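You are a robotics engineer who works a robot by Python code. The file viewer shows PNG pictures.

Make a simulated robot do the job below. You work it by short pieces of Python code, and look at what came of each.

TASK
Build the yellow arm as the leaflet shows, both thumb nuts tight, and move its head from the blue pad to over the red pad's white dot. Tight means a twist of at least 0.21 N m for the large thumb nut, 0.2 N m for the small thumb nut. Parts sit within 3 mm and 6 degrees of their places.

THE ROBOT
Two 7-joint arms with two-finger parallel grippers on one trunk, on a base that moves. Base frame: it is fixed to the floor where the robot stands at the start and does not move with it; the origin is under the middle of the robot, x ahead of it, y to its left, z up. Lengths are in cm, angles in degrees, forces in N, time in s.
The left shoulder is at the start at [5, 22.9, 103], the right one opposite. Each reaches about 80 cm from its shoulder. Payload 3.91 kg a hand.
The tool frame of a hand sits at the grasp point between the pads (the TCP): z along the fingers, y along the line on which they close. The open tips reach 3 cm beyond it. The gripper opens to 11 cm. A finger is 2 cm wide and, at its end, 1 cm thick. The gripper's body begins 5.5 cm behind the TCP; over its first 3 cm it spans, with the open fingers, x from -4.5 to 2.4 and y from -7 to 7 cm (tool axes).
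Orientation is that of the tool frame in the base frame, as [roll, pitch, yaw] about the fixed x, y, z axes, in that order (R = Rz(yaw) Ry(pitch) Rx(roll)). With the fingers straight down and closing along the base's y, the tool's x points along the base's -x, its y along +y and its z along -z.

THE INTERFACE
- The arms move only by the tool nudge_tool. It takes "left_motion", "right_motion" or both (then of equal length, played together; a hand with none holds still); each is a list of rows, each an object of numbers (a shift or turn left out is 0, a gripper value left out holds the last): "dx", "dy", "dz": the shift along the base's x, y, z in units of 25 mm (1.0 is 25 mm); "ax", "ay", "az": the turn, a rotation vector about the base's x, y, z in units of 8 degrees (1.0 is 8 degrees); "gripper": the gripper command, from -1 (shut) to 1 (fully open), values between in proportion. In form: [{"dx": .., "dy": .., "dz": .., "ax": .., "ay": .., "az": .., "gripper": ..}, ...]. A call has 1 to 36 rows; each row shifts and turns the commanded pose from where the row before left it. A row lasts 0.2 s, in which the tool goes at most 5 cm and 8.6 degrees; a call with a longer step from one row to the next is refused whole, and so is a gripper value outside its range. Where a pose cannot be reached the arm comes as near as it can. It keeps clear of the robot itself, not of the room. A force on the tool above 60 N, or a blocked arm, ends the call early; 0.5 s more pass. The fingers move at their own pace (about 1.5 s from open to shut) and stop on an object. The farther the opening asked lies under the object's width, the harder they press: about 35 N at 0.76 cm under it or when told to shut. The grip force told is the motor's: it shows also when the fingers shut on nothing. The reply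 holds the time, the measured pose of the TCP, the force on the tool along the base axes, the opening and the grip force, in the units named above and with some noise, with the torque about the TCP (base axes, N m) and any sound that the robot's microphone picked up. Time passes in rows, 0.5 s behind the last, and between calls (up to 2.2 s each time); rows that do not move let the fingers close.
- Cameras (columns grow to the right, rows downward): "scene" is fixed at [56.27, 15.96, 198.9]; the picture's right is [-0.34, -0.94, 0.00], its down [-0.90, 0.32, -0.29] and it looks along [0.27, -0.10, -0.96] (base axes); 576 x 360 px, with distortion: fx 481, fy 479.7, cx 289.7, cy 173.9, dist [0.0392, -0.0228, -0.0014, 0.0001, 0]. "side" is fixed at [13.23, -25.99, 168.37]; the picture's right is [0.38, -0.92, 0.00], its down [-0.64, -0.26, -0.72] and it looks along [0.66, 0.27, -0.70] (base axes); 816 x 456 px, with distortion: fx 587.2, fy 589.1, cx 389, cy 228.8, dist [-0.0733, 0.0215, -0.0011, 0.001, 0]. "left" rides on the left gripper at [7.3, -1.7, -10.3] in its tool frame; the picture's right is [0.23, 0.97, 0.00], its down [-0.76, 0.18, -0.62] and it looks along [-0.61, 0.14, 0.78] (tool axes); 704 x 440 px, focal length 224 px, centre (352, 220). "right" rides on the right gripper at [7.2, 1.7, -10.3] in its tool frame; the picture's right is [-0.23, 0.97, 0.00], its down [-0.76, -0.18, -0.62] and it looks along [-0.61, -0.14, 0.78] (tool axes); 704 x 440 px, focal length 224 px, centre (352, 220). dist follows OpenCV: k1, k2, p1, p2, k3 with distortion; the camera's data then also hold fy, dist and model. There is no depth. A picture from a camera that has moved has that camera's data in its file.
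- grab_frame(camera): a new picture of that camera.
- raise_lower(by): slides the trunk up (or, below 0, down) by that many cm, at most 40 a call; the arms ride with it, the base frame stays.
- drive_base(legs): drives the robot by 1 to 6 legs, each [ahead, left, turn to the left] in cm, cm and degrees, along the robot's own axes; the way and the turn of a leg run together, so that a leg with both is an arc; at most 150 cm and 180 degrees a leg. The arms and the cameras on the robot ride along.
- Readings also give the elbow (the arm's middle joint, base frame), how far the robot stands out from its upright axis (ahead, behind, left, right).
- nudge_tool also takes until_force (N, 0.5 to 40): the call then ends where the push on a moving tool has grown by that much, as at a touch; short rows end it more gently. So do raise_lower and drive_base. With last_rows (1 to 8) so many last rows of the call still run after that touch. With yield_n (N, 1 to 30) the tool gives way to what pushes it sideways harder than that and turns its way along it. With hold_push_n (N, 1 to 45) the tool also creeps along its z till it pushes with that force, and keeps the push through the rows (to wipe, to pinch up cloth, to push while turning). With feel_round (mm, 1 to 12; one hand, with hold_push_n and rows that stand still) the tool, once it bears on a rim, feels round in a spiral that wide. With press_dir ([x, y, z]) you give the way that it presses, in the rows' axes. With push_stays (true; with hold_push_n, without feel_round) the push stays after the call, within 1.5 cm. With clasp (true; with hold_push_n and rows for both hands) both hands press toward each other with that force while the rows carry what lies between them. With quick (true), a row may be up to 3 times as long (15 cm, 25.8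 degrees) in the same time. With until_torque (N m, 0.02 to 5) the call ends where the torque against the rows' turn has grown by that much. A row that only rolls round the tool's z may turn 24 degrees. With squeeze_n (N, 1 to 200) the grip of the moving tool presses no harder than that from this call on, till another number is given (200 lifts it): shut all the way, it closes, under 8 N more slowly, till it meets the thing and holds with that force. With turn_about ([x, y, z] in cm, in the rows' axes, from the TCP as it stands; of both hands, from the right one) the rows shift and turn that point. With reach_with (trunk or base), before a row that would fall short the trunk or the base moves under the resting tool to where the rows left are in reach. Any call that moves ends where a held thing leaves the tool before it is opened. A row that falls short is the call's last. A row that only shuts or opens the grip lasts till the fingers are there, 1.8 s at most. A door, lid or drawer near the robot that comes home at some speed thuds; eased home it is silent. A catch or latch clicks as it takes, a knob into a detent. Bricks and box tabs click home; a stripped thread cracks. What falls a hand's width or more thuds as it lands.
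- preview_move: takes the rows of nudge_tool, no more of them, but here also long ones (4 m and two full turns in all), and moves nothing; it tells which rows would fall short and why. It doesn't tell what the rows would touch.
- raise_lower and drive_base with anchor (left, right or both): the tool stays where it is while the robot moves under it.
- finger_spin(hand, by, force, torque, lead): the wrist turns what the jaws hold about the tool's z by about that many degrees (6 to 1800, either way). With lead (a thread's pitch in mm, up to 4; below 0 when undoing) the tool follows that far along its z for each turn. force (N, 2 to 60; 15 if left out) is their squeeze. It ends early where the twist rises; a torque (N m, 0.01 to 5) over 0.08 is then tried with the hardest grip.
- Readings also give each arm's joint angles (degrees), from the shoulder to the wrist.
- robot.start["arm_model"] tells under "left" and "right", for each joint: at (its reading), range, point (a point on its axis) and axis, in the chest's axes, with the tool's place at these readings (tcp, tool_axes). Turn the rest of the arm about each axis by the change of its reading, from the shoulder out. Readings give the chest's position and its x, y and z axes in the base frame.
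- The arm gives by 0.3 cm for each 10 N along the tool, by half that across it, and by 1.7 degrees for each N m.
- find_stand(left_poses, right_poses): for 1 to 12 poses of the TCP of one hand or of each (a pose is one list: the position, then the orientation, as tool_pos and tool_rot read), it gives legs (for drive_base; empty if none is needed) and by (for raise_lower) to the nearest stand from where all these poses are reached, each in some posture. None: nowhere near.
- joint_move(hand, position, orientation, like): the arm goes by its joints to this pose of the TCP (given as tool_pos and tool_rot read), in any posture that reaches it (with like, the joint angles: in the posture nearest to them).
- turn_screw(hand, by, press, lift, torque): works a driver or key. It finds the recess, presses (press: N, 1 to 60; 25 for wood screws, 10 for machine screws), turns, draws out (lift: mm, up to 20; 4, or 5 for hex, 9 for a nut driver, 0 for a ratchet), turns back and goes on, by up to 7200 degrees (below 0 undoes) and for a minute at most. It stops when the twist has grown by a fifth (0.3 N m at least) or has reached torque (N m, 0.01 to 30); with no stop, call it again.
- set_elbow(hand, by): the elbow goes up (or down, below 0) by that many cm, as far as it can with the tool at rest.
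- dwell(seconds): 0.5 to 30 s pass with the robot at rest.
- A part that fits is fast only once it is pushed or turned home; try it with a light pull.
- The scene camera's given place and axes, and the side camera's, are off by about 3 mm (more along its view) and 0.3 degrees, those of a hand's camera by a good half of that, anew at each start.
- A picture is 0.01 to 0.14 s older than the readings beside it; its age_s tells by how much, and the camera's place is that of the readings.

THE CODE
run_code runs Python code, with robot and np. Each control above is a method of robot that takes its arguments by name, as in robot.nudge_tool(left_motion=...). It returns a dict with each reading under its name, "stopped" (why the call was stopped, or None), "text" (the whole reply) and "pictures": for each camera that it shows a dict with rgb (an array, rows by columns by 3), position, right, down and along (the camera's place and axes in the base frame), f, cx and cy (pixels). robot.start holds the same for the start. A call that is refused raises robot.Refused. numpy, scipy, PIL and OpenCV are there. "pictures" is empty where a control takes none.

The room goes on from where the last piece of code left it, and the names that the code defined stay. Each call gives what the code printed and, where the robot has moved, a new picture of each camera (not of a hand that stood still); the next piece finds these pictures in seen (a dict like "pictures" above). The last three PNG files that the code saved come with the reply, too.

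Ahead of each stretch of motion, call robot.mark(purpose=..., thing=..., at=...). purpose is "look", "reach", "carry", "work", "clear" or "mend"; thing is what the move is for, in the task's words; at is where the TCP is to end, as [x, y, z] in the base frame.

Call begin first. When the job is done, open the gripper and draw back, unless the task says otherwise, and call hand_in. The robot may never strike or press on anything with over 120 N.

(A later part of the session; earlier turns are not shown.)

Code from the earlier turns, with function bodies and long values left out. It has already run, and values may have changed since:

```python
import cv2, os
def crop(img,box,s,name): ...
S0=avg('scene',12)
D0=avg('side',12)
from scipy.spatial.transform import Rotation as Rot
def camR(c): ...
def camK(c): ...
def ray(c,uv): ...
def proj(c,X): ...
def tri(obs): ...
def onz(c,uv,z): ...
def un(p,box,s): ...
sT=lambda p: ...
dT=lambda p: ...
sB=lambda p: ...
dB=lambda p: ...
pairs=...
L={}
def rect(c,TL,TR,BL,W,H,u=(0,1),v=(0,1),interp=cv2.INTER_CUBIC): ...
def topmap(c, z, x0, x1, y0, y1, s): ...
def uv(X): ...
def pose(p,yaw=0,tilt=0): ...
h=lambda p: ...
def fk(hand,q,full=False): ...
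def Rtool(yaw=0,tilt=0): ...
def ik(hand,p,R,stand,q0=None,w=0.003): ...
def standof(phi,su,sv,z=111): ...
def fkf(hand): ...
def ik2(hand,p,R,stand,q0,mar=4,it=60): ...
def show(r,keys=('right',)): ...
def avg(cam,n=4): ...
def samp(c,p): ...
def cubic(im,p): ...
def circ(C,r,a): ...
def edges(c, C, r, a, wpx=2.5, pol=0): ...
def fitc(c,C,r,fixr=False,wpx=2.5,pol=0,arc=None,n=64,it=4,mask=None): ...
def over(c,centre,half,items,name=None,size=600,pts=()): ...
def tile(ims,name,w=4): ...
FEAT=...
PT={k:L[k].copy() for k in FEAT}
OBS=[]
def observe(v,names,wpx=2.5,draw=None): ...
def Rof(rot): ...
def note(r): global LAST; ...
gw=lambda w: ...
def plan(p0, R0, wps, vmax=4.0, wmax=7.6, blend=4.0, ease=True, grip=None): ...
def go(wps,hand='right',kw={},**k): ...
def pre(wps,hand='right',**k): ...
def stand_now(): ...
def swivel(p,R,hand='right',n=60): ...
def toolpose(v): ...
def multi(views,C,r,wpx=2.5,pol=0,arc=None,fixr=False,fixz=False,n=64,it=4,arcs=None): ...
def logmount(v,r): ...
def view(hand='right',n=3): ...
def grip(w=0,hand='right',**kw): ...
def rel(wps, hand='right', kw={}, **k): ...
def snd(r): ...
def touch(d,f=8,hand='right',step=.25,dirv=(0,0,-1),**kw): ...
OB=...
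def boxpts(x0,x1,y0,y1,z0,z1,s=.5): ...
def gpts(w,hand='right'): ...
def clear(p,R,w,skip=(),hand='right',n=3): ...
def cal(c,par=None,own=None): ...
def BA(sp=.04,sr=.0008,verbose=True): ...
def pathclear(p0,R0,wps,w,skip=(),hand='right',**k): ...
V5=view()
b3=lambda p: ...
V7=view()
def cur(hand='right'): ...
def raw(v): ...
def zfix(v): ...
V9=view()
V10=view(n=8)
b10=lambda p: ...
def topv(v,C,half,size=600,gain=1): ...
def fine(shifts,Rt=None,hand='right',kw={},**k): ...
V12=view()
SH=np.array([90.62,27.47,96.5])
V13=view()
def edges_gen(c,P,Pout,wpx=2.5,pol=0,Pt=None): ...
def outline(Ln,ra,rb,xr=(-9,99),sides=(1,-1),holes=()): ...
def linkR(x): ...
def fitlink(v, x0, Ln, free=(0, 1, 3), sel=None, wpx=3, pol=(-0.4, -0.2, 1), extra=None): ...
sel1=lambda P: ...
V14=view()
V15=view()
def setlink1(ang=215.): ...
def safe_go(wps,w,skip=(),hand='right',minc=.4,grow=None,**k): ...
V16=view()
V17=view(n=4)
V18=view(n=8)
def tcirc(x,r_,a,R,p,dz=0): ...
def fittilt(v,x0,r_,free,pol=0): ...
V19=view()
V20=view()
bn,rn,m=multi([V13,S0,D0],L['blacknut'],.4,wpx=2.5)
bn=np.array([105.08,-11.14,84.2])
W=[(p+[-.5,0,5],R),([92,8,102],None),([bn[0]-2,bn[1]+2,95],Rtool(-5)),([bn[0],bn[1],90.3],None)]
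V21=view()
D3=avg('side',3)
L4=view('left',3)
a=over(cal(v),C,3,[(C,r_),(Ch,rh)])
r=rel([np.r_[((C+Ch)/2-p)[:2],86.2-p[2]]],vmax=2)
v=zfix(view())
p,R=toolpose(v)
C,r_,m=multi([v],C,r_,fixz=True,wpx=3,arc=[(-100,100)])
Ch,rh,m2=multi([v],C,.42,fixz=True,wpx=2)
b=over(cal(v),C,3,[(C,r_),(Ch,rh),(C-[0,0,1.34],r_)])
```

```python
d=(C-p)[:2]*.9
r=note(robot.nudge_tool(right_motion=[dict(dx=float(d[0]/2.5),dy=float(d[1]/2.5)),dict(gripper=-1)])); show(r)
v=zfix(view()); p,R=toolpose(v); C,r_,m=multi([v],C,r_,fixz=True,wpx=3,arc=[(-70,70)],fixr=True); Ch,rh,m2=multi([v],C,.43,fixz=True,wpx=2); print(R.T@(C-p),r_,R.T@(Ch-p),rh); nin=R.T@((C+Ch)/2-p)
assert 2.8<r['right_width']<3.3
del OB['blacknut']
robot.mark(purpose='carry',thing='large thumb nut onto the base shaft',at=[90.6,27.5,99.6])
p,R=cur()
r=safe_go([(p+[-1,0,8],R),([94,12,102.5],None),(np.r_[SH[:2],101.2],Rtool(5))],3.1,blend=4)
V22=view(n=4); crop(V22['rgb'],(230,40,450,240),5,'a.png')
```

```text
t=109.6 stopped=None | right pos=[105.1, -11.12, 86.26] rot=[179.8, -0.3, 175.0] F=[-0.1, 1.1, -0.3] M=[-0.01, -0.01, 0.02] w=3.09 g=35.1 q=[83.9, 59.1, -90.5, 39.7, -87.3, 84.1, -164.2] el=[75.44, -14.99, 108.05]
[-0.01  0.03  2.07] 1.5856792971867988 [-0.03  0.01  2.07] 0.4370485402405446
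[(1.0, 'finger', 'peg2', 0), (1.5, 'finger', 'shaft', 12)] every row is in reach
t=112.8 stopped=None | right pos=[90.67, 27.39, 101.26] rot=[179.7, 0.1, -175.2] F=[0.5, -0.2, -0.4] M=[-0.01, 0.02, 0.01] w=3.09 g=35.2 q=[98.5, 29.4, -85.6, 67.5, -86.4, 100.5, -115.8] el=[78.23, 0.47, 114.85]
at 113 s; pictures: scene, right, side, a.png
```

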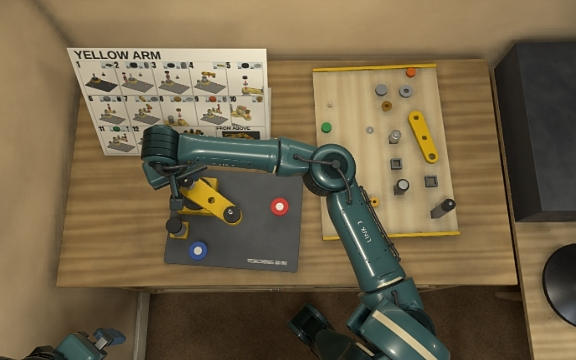

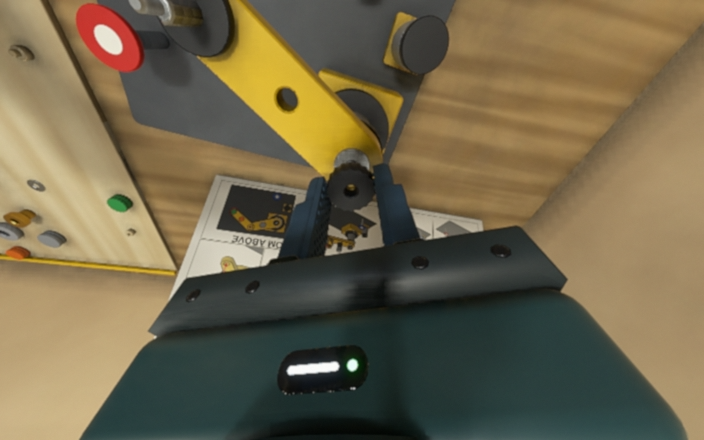

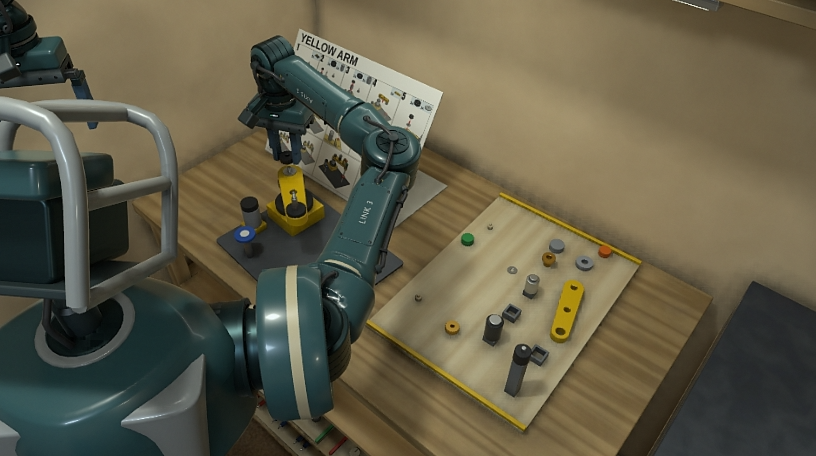

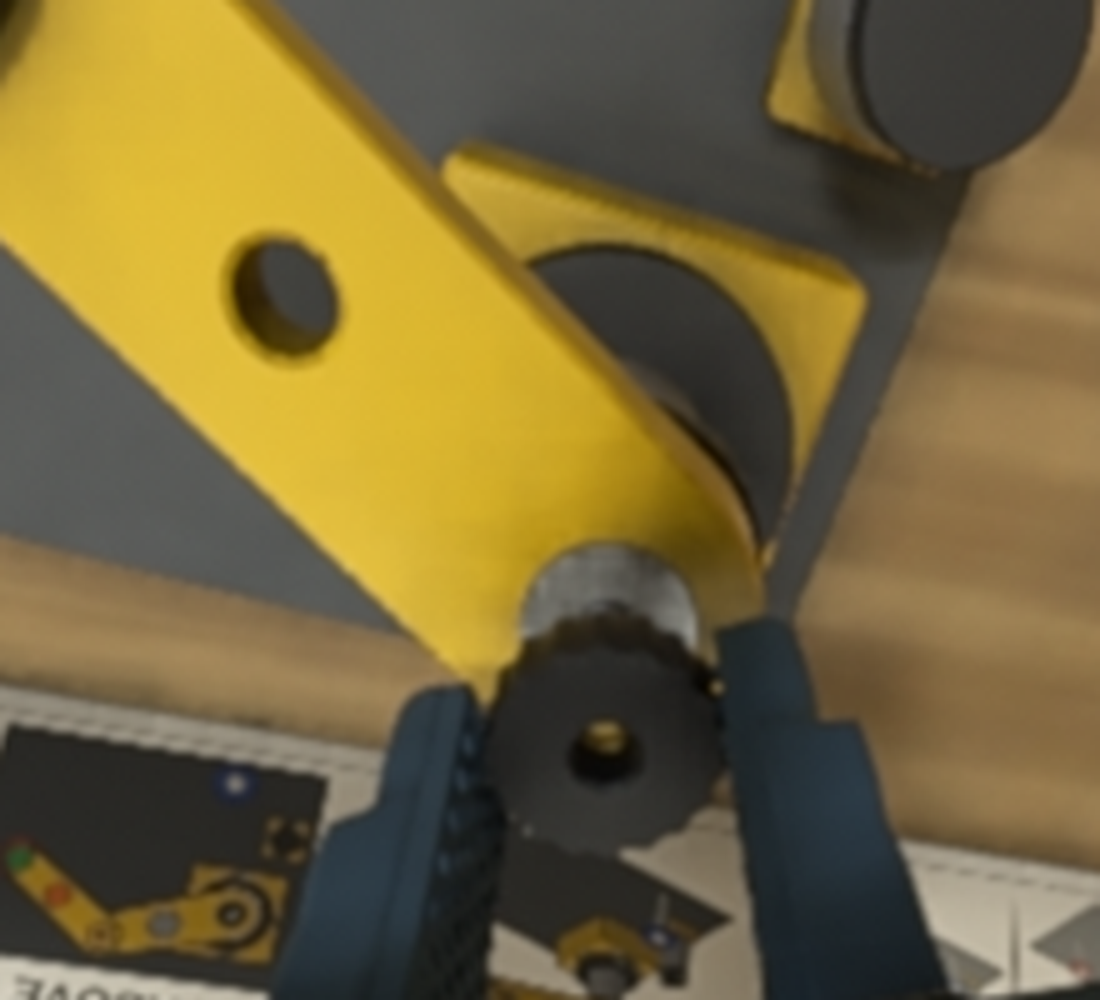

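```python
del PT['L1hole']
PT['A1mid']=np.array([85.6,23.97,94.95]); FEAT['A1mid']=.72; PT['cap0']=np.array([84.33,34.1,90.1]); FEAT['cap0']=1.75
for vv in (V17,V18,V22): observe(vv,['red','A1mid','cap0'],wpx=3)
observe(V20,['A1mid','cap0'],wpx=3); observe(V15,['A1mid','cap0'],wpx=3); observe(V14,['cap0'],wpx=3)
for vv in (V9,V10,V12): observe(vv,['cap0'],wpx=3)
observe(D3,['A1mid']); observe(L4,['A1mid','red','blue'])
res=BA()
print([(o[0].get('clock'),o[1]) for o in OBS[-22:]])
Tp,rt,m=multi([V20],[90.6,27.46,96.6],.3,fixz=True,wpx=2,pol=-1); print('tip',Tp,rt,m)
print('washer',multi([V20,V22,D3,L4],[90.6,27.46,95.15],1.36,arcs=[None,[(110,250)],None,None]))
print('disc',multi([V7,V9,V12,V17,V20,V22],[90.65,27.47,87.46],4,arcs=[None,None,None,[(90,190)],[(70,170)],[(100,200)]]))
```

```text
scene [ 0.09 -0.1  -0.12] [-0.05  0.    0.11] sd [0.1  0.1  0.05] [0.21 0.21 0.11]
side [ 0.08 -0.03 -0.24] [-0.09 -0.03 -0.51] sd [0.1  0.08 0.04] [0.16 0.2  0.09]
left [-0.08 -0.03 -0.19] [-0.   -0.08  0.03] sd [0.1  0.11 0.08] [0.09 0.1  0.11]
right [-0.01  0.01  0.11] [ 0.07  0.03 -0.21] sd [0.05 0.04 0.03] [0.02 0.05 0.07]
own rms [0.02 0.03 0.02] [0.03 0.03 0.03]
med 0.06 [(0.25, 'side', None, 'A1mid'), (0.2, 'side', None, 'yellownut'), (0.18, 'side', None, 'L1mid'), (0.16, 'right', 15.9, 'red'), (0.15, 'scene', None, 'yellownut')]
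{'red': [80.38, 9.82, 89.22], 'blue': [76.99, 30.65, 89.2], 'sock': [84.31, 34.09, 84.15], 'bigsp': [84.76, -13.18, 87.18], 'yellownut': [74.76, -12.6, 84.32], 'L2mid': [85.88, -30.88, 84.36], 'L2end': [80.69, -30.66, 84.33], 'L1mid': [100.25, -16.69, 84.77], 'greyring': [99.7, -32.08, 83.77], 'blkmotor': [75.63, -19.62, 88.54], 'brass': [97.08, -25.23, 84.97], 'A1mid': [85.57, 23.9, 95.02], 'cap0': [84.28, 34.13, 90.11]}
[(40.3, 'L1mid'), (46.0, 'blue'), (51.9, 'blue'), (60.9, 'blue'), (70.3, 'L1mid'), (70.3, 'greyring'), (104.2, 'red'), (95.6, 'red'), (95.6, 'A1mid'), (100.3, 'red'), (100.3, 'A1mid'), (112.8, 'red'), (112.8, 'A1mid'), (104.2, 'A1mid'), (81.7, 'A1mid'), (81.7, 'cap0'), (77.3, 'cap0'), (46.0, 'cap0'), (None, 'A1mid'), (107.7, 'A1mid'), (107.7, 'red'), (107.7, 'blue')]
tip [90.64 27.48 96.6 ] 0.2953104456271726 0.0802974932277667
washer (array([90.69, 27.46, 95.19]), np.float64(1.3711174867605662), 0.2438499901035166)
disc (array([90.65, 27.45, 87.48]), np.float64(3.992927932188107), 0.15392737451215288)
at 113 s; pictures: none, as the robot has not moved
```

```python
SH=np.array([90.64,27.46,96.62])
def truepose(v):
    # tool pose with the view's own correction from the landmarks
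    own=v.get('own',np.zeros(6)); q=dict(v); R=camR(v); Rn=cv2.Rodrigues(np.array(own[:3],float))[0]@R; q['right'],q['down'],q['along']=Rn; q['position']=v['position']+R.T@own[3:]
    return toolpose(q)
p,R=truepose(V22); Ch,rh,m=multi([V22],p+R@nin,.43,fixz=True,wpx=2); C,r_,m=multi([V22],p+R@nin,1.585,fixz=True,fixr=True,arc=[(-50,60)]); print(p,Ch,C,R.T@(Ch-p),Rot.from_matrix(R).as_euler('xyz',degrees=True))
d=(SH-(C+Ch)/2)[:2]; print(d)
r=rel([np.r_[d,-.8]],vmax=1)
r=touch(1.6,4,step=.15)
V23=view(n=4); observe(V23,['red','A1mid'],wpx=3); _=BA(verbose=False); p,R=truepose(V23); Ch,rh,m=multi([V23],p+R@nin,.43,fixz=True,wpx=2); print(p,Ch)
D3=avg('side',3); L4=view('left',3); tile([over(cal(q),[90.6,27.45,96.5],3,[([90.64,27.46,95.2],1.36),(Ch,.43)],size=500) for q in (V23,D3,L4)],'c.png')
```

```text
[ 90.61  27.43 101.19] [90.69 27.44 99.12] [90.71 27.38 99.12] [-0.08 -0.    2.07] [ 179.86    0.1  -175.21]
[-0.06  0.05]
t=113.7 stopped=None | right pos=[90.53, 27.52, 100.38] rot=[179.7, 0.1, -175.2] F=[0.0, -0.3, 0.0] M=[-0.03, 0.0, -0.01] w=3.09 g=35.1 q=[98.8, 29.8, -87.6, 68.2, -85.4, 98.9, -115.5] el=[78.24, 0.7, 114.61]
t=116.4 stopped=stopped in row 11 (right hand): the force on the tool changed by as much as was asked; the commanded pose now lies on the row's line, as far along as the tool got | right pos=[90.63, 27.5, 99.26] rot=[179.7, 0.1, -175.2] F=[-0.5, 0.3, 0.8] M=[-0.01, -0.03, -0.01] w=3.09 g=35.1 q=[97.7, 30.1, -87.9, 68.7, -86.0, 97.8, -115.4] el=[78.32, 0.35, 114.13]
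   >> stopped in row 11 (right hand): the force on the tool changed by as much as was asked; the commanded pose now lies on the row's line, as far along as the tool got
[90.6  27.44 99.25] [90.72 27.44 97.18]
at 116 s; pictures: scene, right, side, c.png
```

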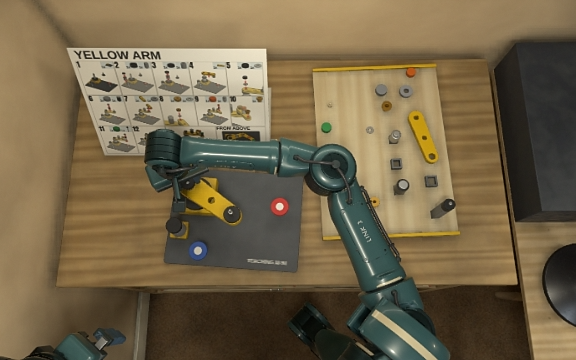

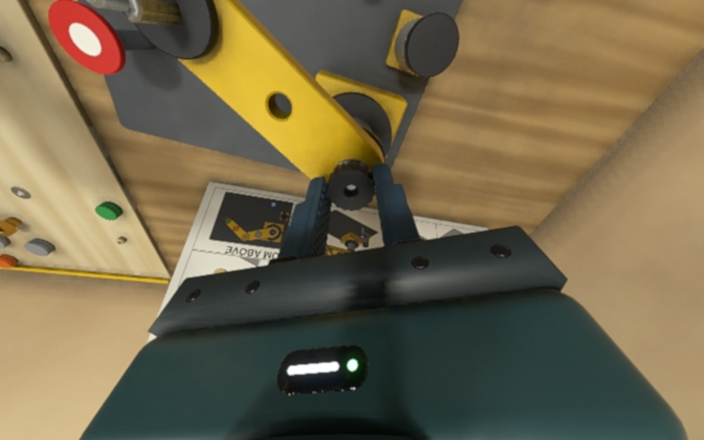

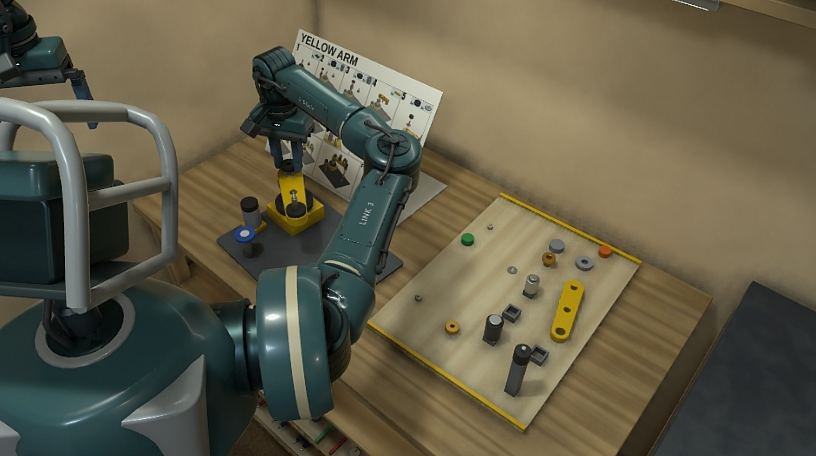

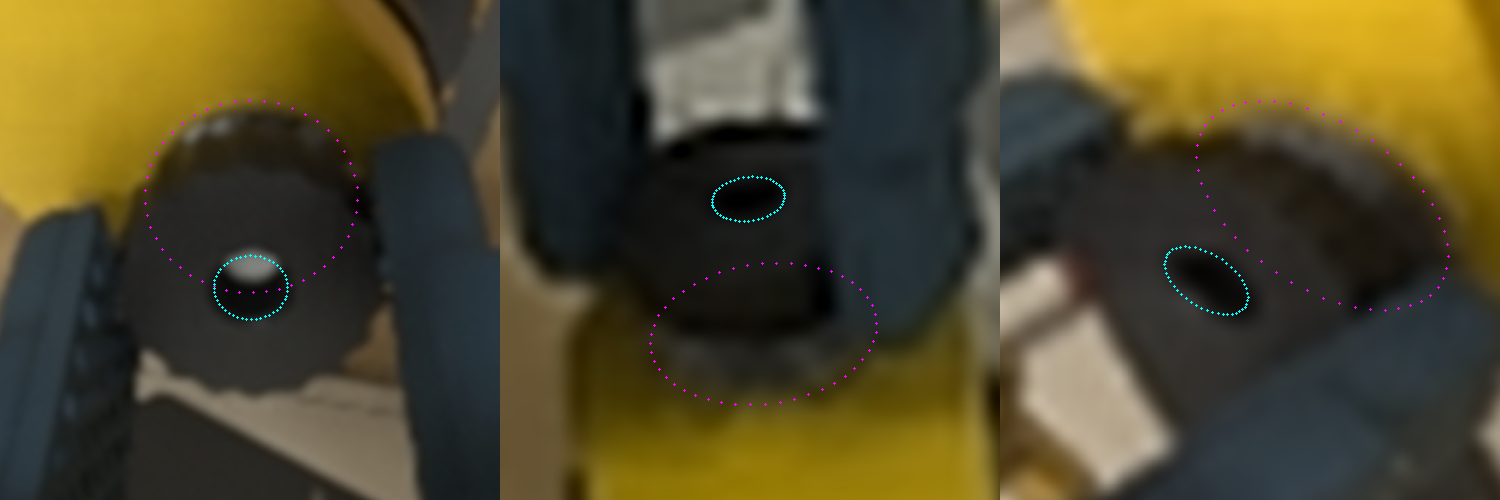

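```python
robot.mark(purpose='work',thing='large thumb nut: screw it on',at=[90.6,27.45,98.7])
rows=[dict(az=-a/8) for a in [8]+[16]*14+[8]]
r=note(robot.nudge_tool(right_motion=rows,hold_push_n=5,until_torque=0.15)); show(r); snd(r); print([l for l in r['text'].split('\n') if 'allow' in l])
V24=view(n=4); crop(V24['rgb'],(230,40,470,260),4,'a.png')
print(cur()[0])
```

```text
t=120.0 stopped=None | right pos=[90.58, 27.54, 99.24] rot=[180.0, 0.0, -54.7] F=[0.4, -0.2, 3.8] M=[-0.04, 0.06, 0.01] w=3.09 g=35.0 q=[98.5, 29.9, -89.7, 68.3, -84.7, 97.0, 123.8] el=[78.07, 0.46, 114.22]
["right joints allow a turn about the tool's z of: [50.0, -290.0]"]
[90.61 27.56 99.22]
at 120 s; pictures: scene, right, side, a.png
```

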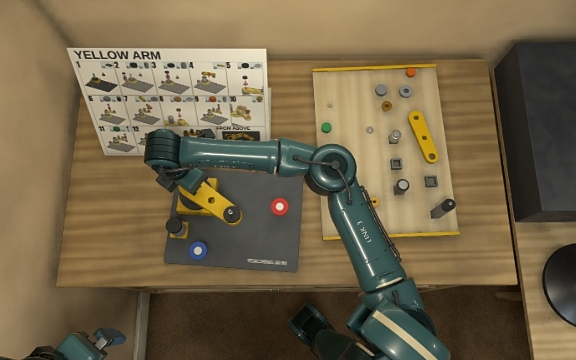

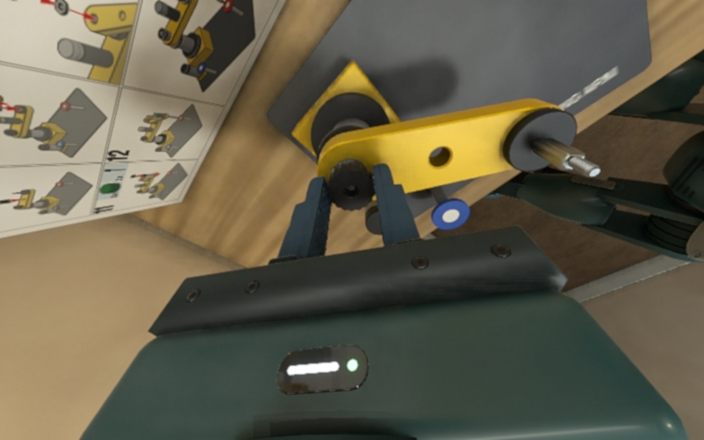

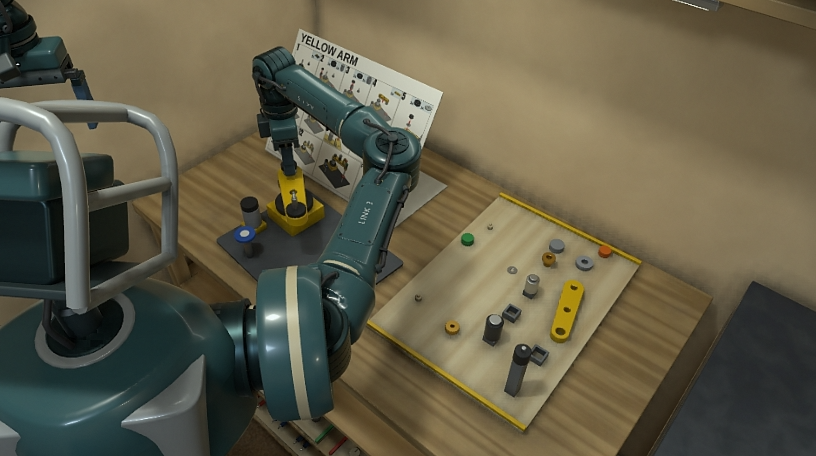

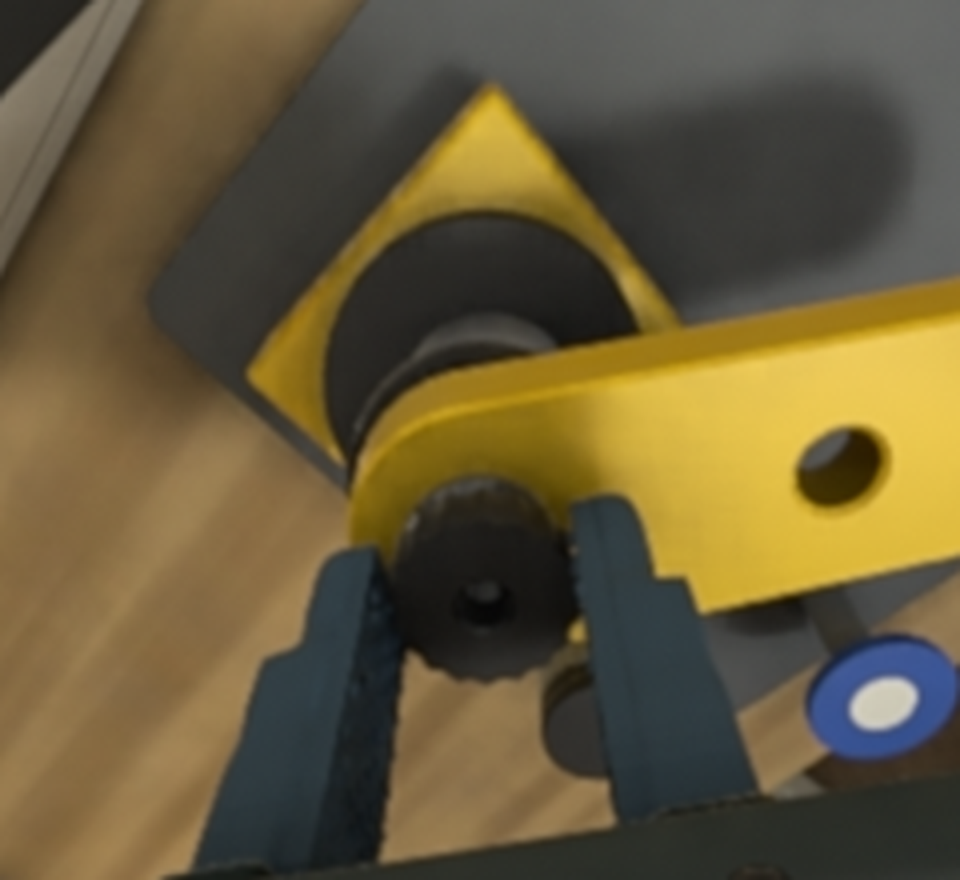

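```python
observe(V24,['blue','A1mid'],wpx=3); _=BA(verbose=False); print(truepose(V23)[0],truepose(V24)[0])
def nuttop(C0,r_=.43,n=4):
    D=avg('side',n); Lv=view('left',n); V=view('right',n); return D,Lv,V
r=note(robot.finger_spin(hand='right',by=720,force=15,torque=0.3,lead=1.25)); show(r); snd(r)
D4,L5,V25=nuttop(None)
tile([over(cal(q),[90.6,27.45,96.5],3,[([90.64,27.46,95.2],1.36),([90.64,27.46,97.18],.43)],size=500) for q in (V25,D4,L5)],'c.png')
```

```text
[90.6  27.44 99.25] [90.63 27.49 99.15]
t=166.9 stopped=None | right pos=[90.57, 27.47, 98.88] rot=[-179.5, -0.3, -55.2] F=[-0.2, -0.4, -0.6] M=[0.03, 0.03, 0.0] w=4.84 g=0.1 q=[91.9, 29.7, -78.4, 69.3, -93.4, 102.1, 125.0] el=[78.36, 0.61, 111.25]
   >> fingers rolled: 720.0
   >> strokes: 5
at 167 s; pictures: scene, right, side, c.png
```

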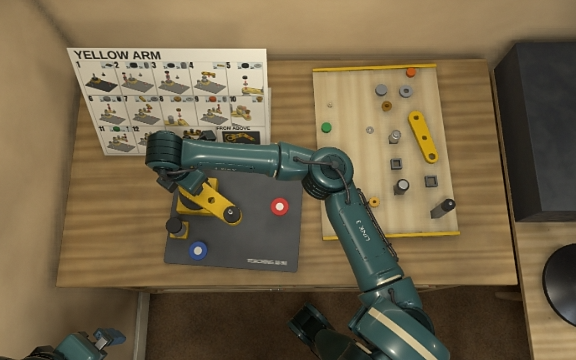

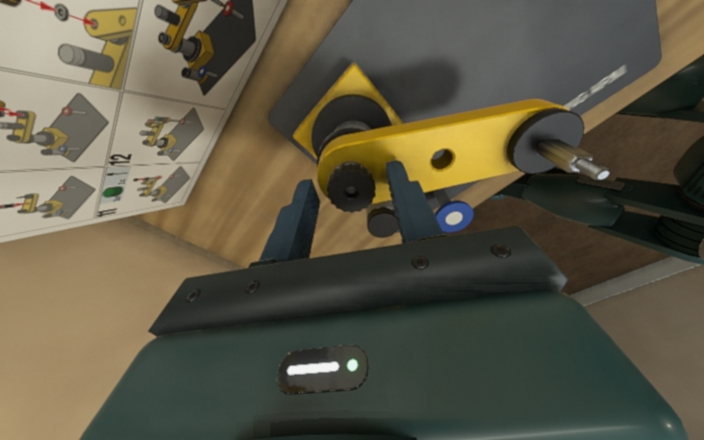

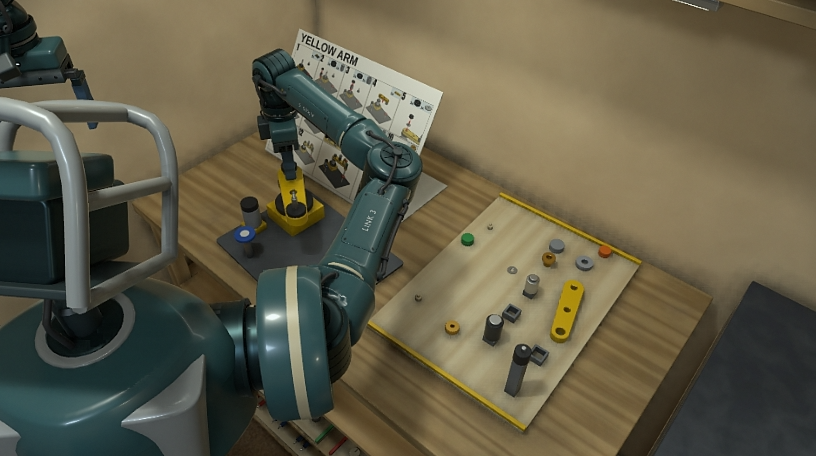

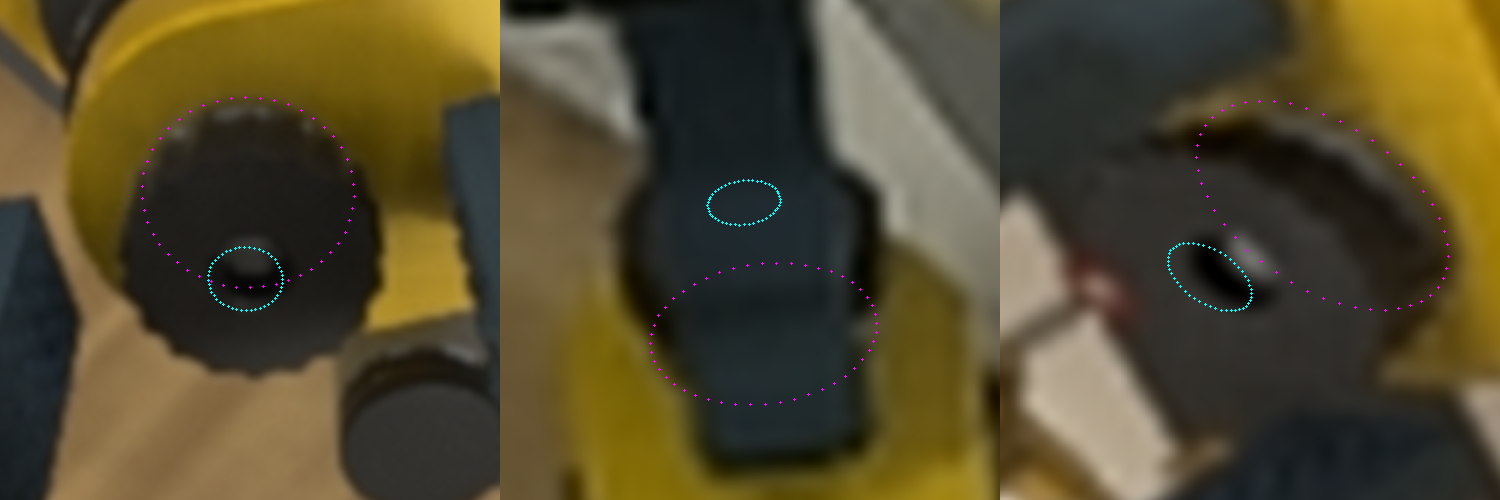

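```python
r=note(robot.finger_spin(hand='right',by=1200,force=15,torque=0.08,lead=1.25)); show(r); snd(r)
D4,L5,V25=nuttop(None); S4=avg('scene',3)
tile([over(cal(q),[90.6,27.45,96.5],3,[([90.64,27.46,95.2],1.36),([90.64,27.46,96.55],.43)],size=500) for q in (V25,D4,L5)],'c.png')
def ang1(views,a0):
    out=[]
    for q in views:
        c0=np.r_[SH[:2]+6.2*np.array([np.cos(np.radians(a0)),np.sin(np.radians(a0))]),95.02]; f=fitc(cal(q),c0,.72,wpx=4); d=f['C'][:2]-SH[:2]; out.append((q['cam'],round(np.degrees(np.arctan2(d[1],d[0]))%360,1),round(np.linalg.norm(d),2),round(f['inl'],2)))
    return out
print(ang1([V24,V25,S4,L5,D4],215))
```

```text
t=211.0 stopped=the twist at the wrist rose to the torque asked for | right pos=[90.56, 27.55, 98.59] rot=[179.5, -0.2, 105.6] F=[0.4, -0.1, 0.2] M=[-0.03, 0.0, 0.02] w=4.85 g=0.1 q=[91.5, 29.8, -78.0, 69.5, -93.6, 101.9, -35.8] el=[78.5, 0.69, 111.1]
   >> fingers rolled: 433.0
   >> strokes: 5
   >> stopped: the twist at the wrist rose to the torque asked for
[('right', np.float64(214.9), np.float64(6.19), 0.97), ('right', np.float64(213.2), np.float64(6.1), 0.22), ('scene', np.float64(215.0), np.float64(6.23), 1.0), ('left', np.float64(214.1), np.float64(6.18), 0.97), ('side', np.float64(215.3), np.float64(6.22), 0.94)]
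at 211 s; pictures: scene, right, side, c.png
```

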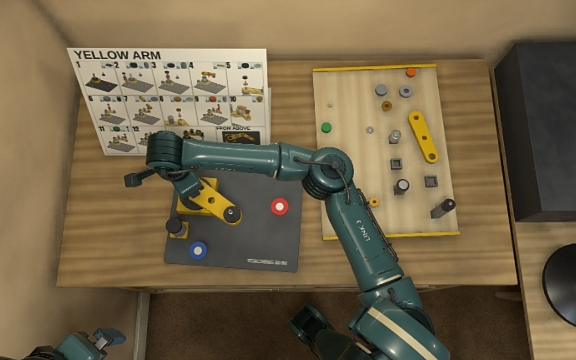

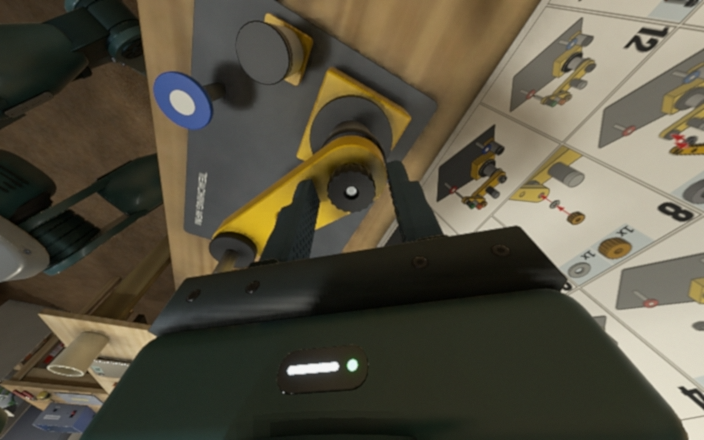

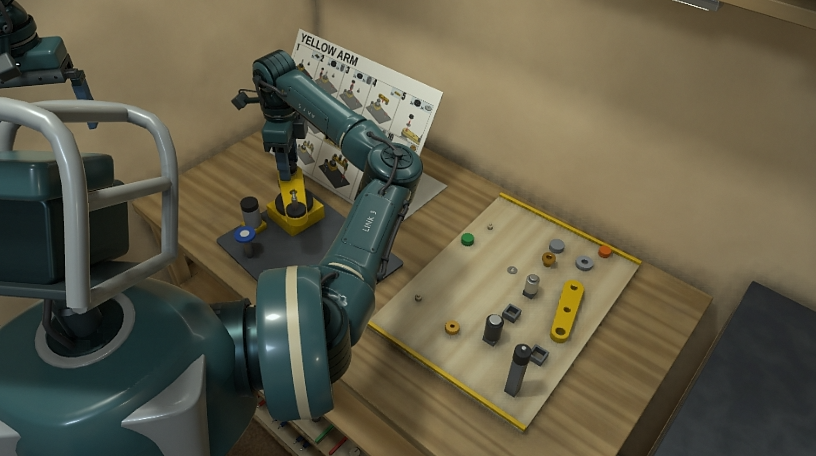

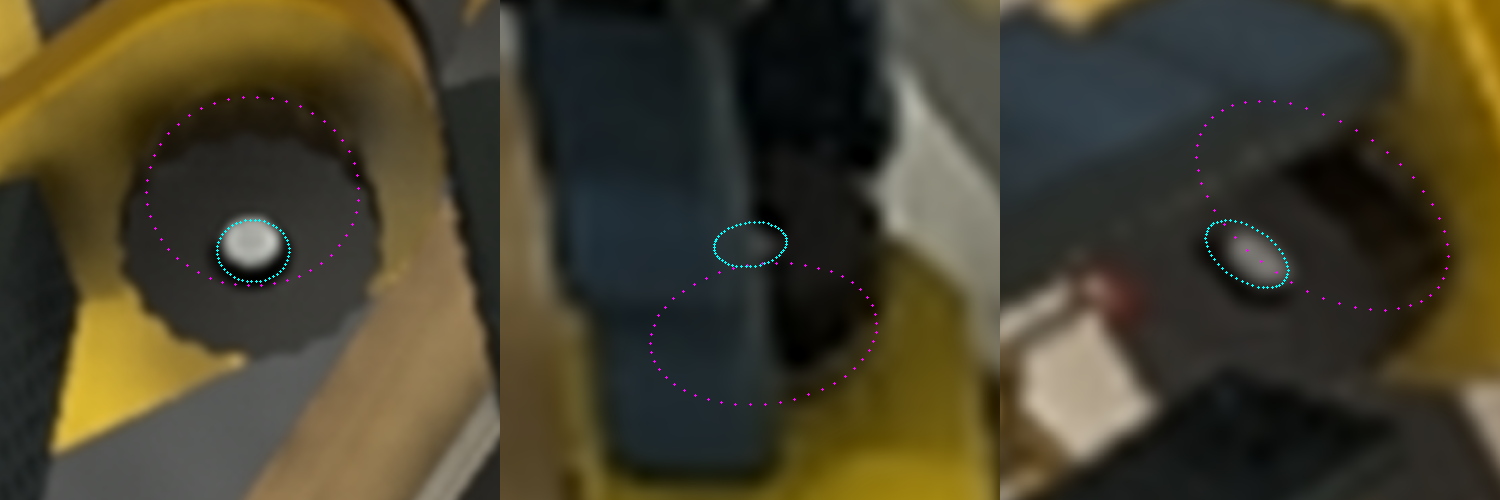

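```python
r=grip(0,squeeze_n=200)
r=note(robot.nudge_tool(right_motion=[dict(az=-2/8)]*12+[{}]*0,until_torque=0.3)); show(r); snd(r)
D4,L5,V25=nuttop(None); S4=avg('scene',3); print(ang1([S4,L5,D4],213))
```

```text
t=211.8 stopped=None | right pos=[90.56, 27.55, 98.59] rot=[179.5, -0.2, 105.6] F=[-0.1, 0.9, 0.8] M=[0.0, 0.0, 0.01] w=3.07 g=35.4 q=[91.5, 29.8, -78.0, 69.5, -93.6, 101.9, -35.8] el=[78.5, 0.69, 111.1]
t=214.5 stopped=None | right pos=[90.58, 27.56, 98.58] rot=[179.4, -0.3, 82.1] F=[0.6, 0.1, 1.0] M=[-0.03, 0.03, 0.11] w=3.07 g=34.7 q=[91.3, 29.6, -77.6, 69.4, -94.0, 102.2, -12.2] el=[78.23, 0.64, 110.97]
[('scene', np.float64(215.0), np.float64(6.22), 1.0), ('left', np.float64(214.0), np.float64(6.18), 0.97), ('side', np.float64(215.3), np.float64(6.21), 0.97)]
at 214 s; pictures: scene, right, side
```

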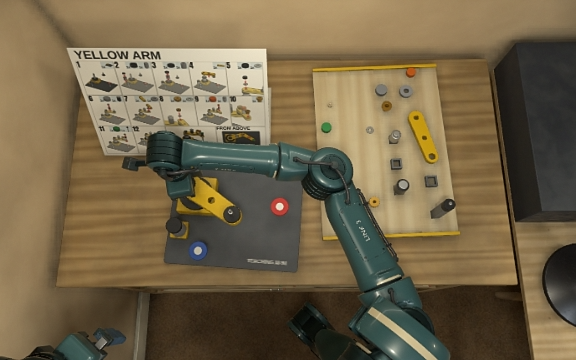

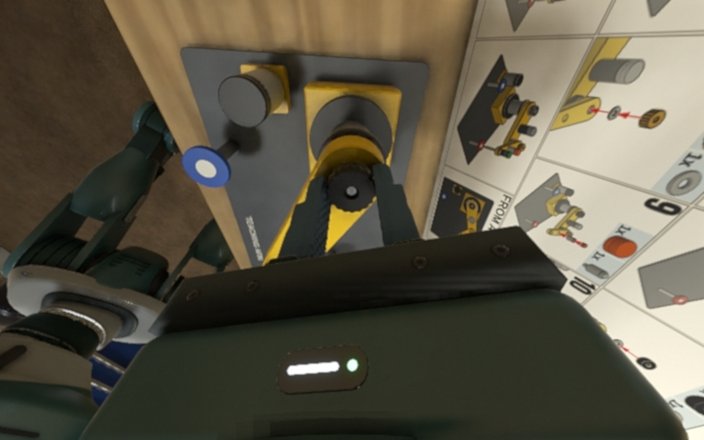

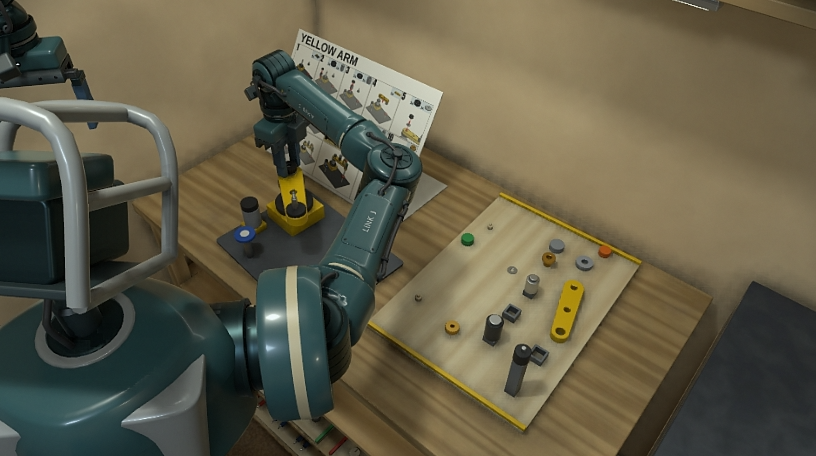

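```python
r=note(robot.nudge_tool(right_motion=[dict(az=-3/8)]*10,until_torque=0.21)); show(r); snd(r)
S4=avg('scene',3); D4=avg('side',3); print(ang1([S4,D4],213))
```

```text
t=216.8 stopped=None | right pos=[90.6, 27.56, 98.58] rot=[179.5, -0.4, 51.7] F=[0.4, 1.0, 0.1] M=[0.02, -0.01, 0.19] w=3.07 g=34.7 q=[91.1, 29.4, -77.2, 69.2, -94.5, 102.7, 17.9] el=[78.76, 0.87, 110.85]
[('scene', np.float64(215.0), np.float64(6.22), 1.0), ('side', np.float64(215.3), np.float64(6.22), 0.97)]
at 217 s; pictures: scene, right, side
```

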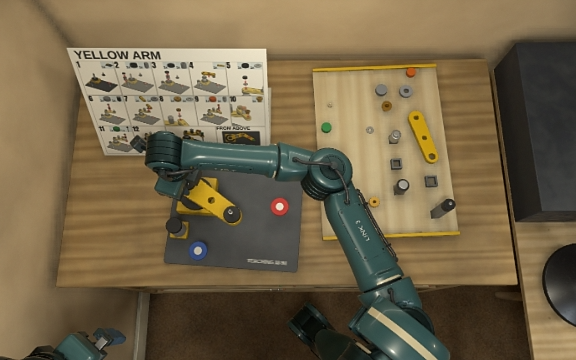

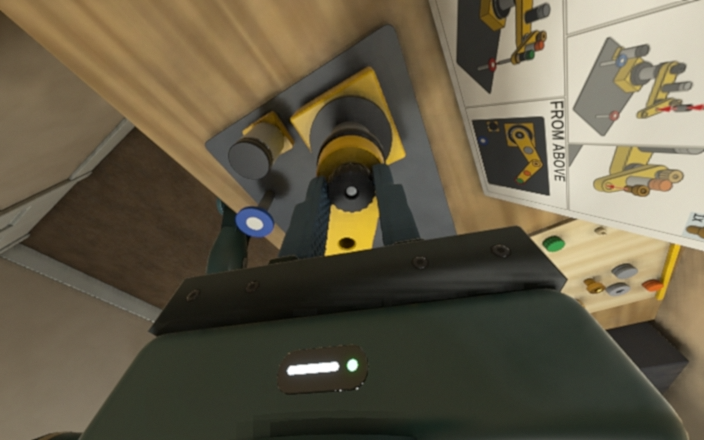

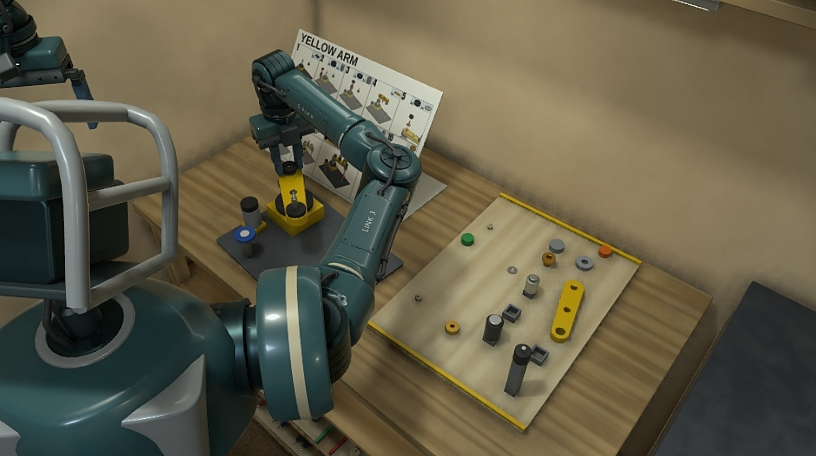

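```python
r=note(robot.nudge_tool(right_motion=[dict(az=-3/8)]*14+[{}]*3,until_torque=0.16)); show(r); snd(r); print([l for l in r['text'].split('\n') if 'mean' in l])
S4=avg('scene',3); D4=avg('side',3); print(ang1([S4,D4],213))
```

```text
t=222.3 stopped=stopped in row 15 (right hand): the torque grew by the amount asked; the commanded pose is now the measured one | right pos=[90.59, 27.64, 98.7] rot=[179.1, -0.4, 10.4] F=[0.9, 0.2, -0.3] M=[0.05, 0.04, -0.04] w=3.07 g=35.1 q=[90.7, 28.9, -76.5, 68.6, -95.3, 103.6, 59.2] el=[78.38, 1.1, 110.78]
   >> stopped in row 15 (right hand): the torque grew by the amount asked; the commanded pose is now the measured one
[]
[('scene', np.float64(215.0), np.float64(6.23), 1.0), ('side', np.float64(215.3), np.float64(6.21), 0.94)]
at 222 s; pictures: scene, right, side
```

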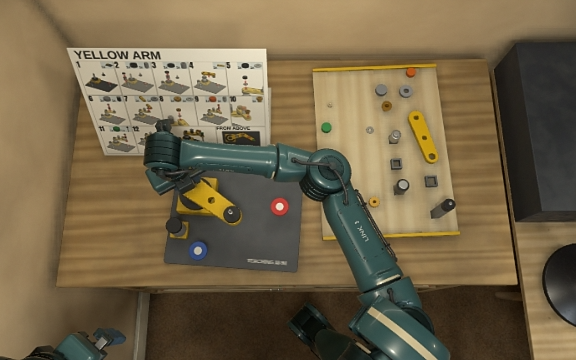

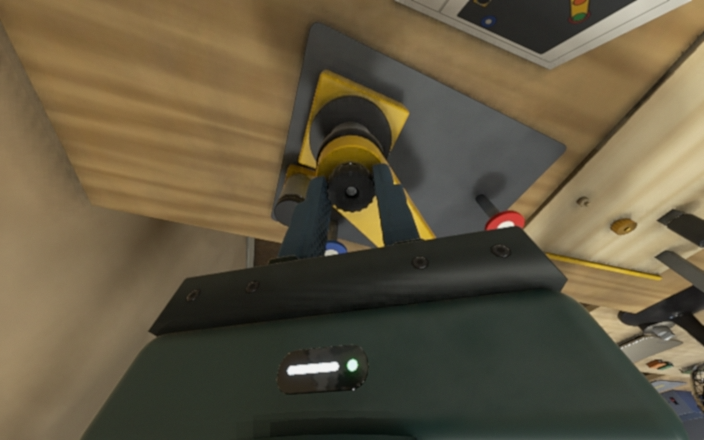

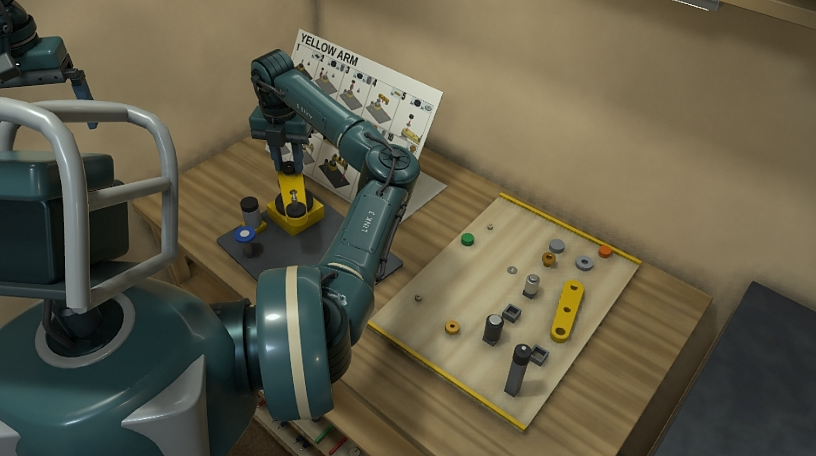

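```python
OB['shaft']=(*SH[:2],1.6,96.65); d1=setlink1(215)
bk=np.array([75.63,-19.62,88.54])
print(clear(np.r_[bk[:2],88.7],Rtool(-145),4.4,['blkmotor']))
robot.mark(purpose='clear',thing='large thumb nut',at=[90.6,27.5,103])
r=grip(4.4); p,R=cur()
robot.mark(purpose='reach',thing='black motor (step 6)',at=[75.6,-19.6,88.7])
W=[(p+[0,0,5.5],R),([88,8,103],None),([bk[0]+1,bk[1]+2,99],Rtool(-145)),([bk[0],bk[1],93.5],None)]
r=safe_go(W,4.4,['A1'],blend=3)
V26=view(); crop(V26['rgb'],(250,60,450,240),5,'b.png')
v=zfix(V26); p,R=toolpose(v)
print('body top',multi([V26,V16,V5],bk-[0,0,.4],1.42,wpx=3)); print('boss',multi([V26,V16,V5,D0],bk,1.03,wpx=2))
```

```text
[(2.6, 'finger', 'sq'), (2.9, 'finger', 'yellownut'), (4.1, 'finger', 'hold1')]
t=222.8 stopped=None | right pos=[90.59, 27.64, 98.7] rot=[179.2, -0.2, 10.5] F=[0.0, -1.3, 1.0] M=[0.0, 0.01, -0.04] w=4.39 g=0.0 q=[90.7, 28.9, -76.5, 68.6, -95.3, 103.6, 58.9] el=[78.38, 1.1, 110.78]
[(0.5, 'finger', 'shaft', 0), (1.2, 'finger', 'shaft', 0)] every row is in reach
t=226.6 stopped=None | right pos=[75.53, -19.75, 93.4] rot=[-180.0, -0.1, 34.9] F=[0.2, -0.8, 0.1] M=[0.02, -0.03, 0.0] w=4.39 g=0.1 q=[91.1, 122.4, -86.7, 121.4, -88.3, 93.8, -5.5] el=[48.62, -32.63, 110.02]
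body top (array([ 75.67, -19.72,  87.82]), np.float64(1.502167409606213), 0.16569353286178207)
boss (array([ 75.65, -19.64,  88.59]), np.float64(1.0774457854241541), 0.2953937317657527)
at 227 s; pictures: scene, right, side, b.png
```

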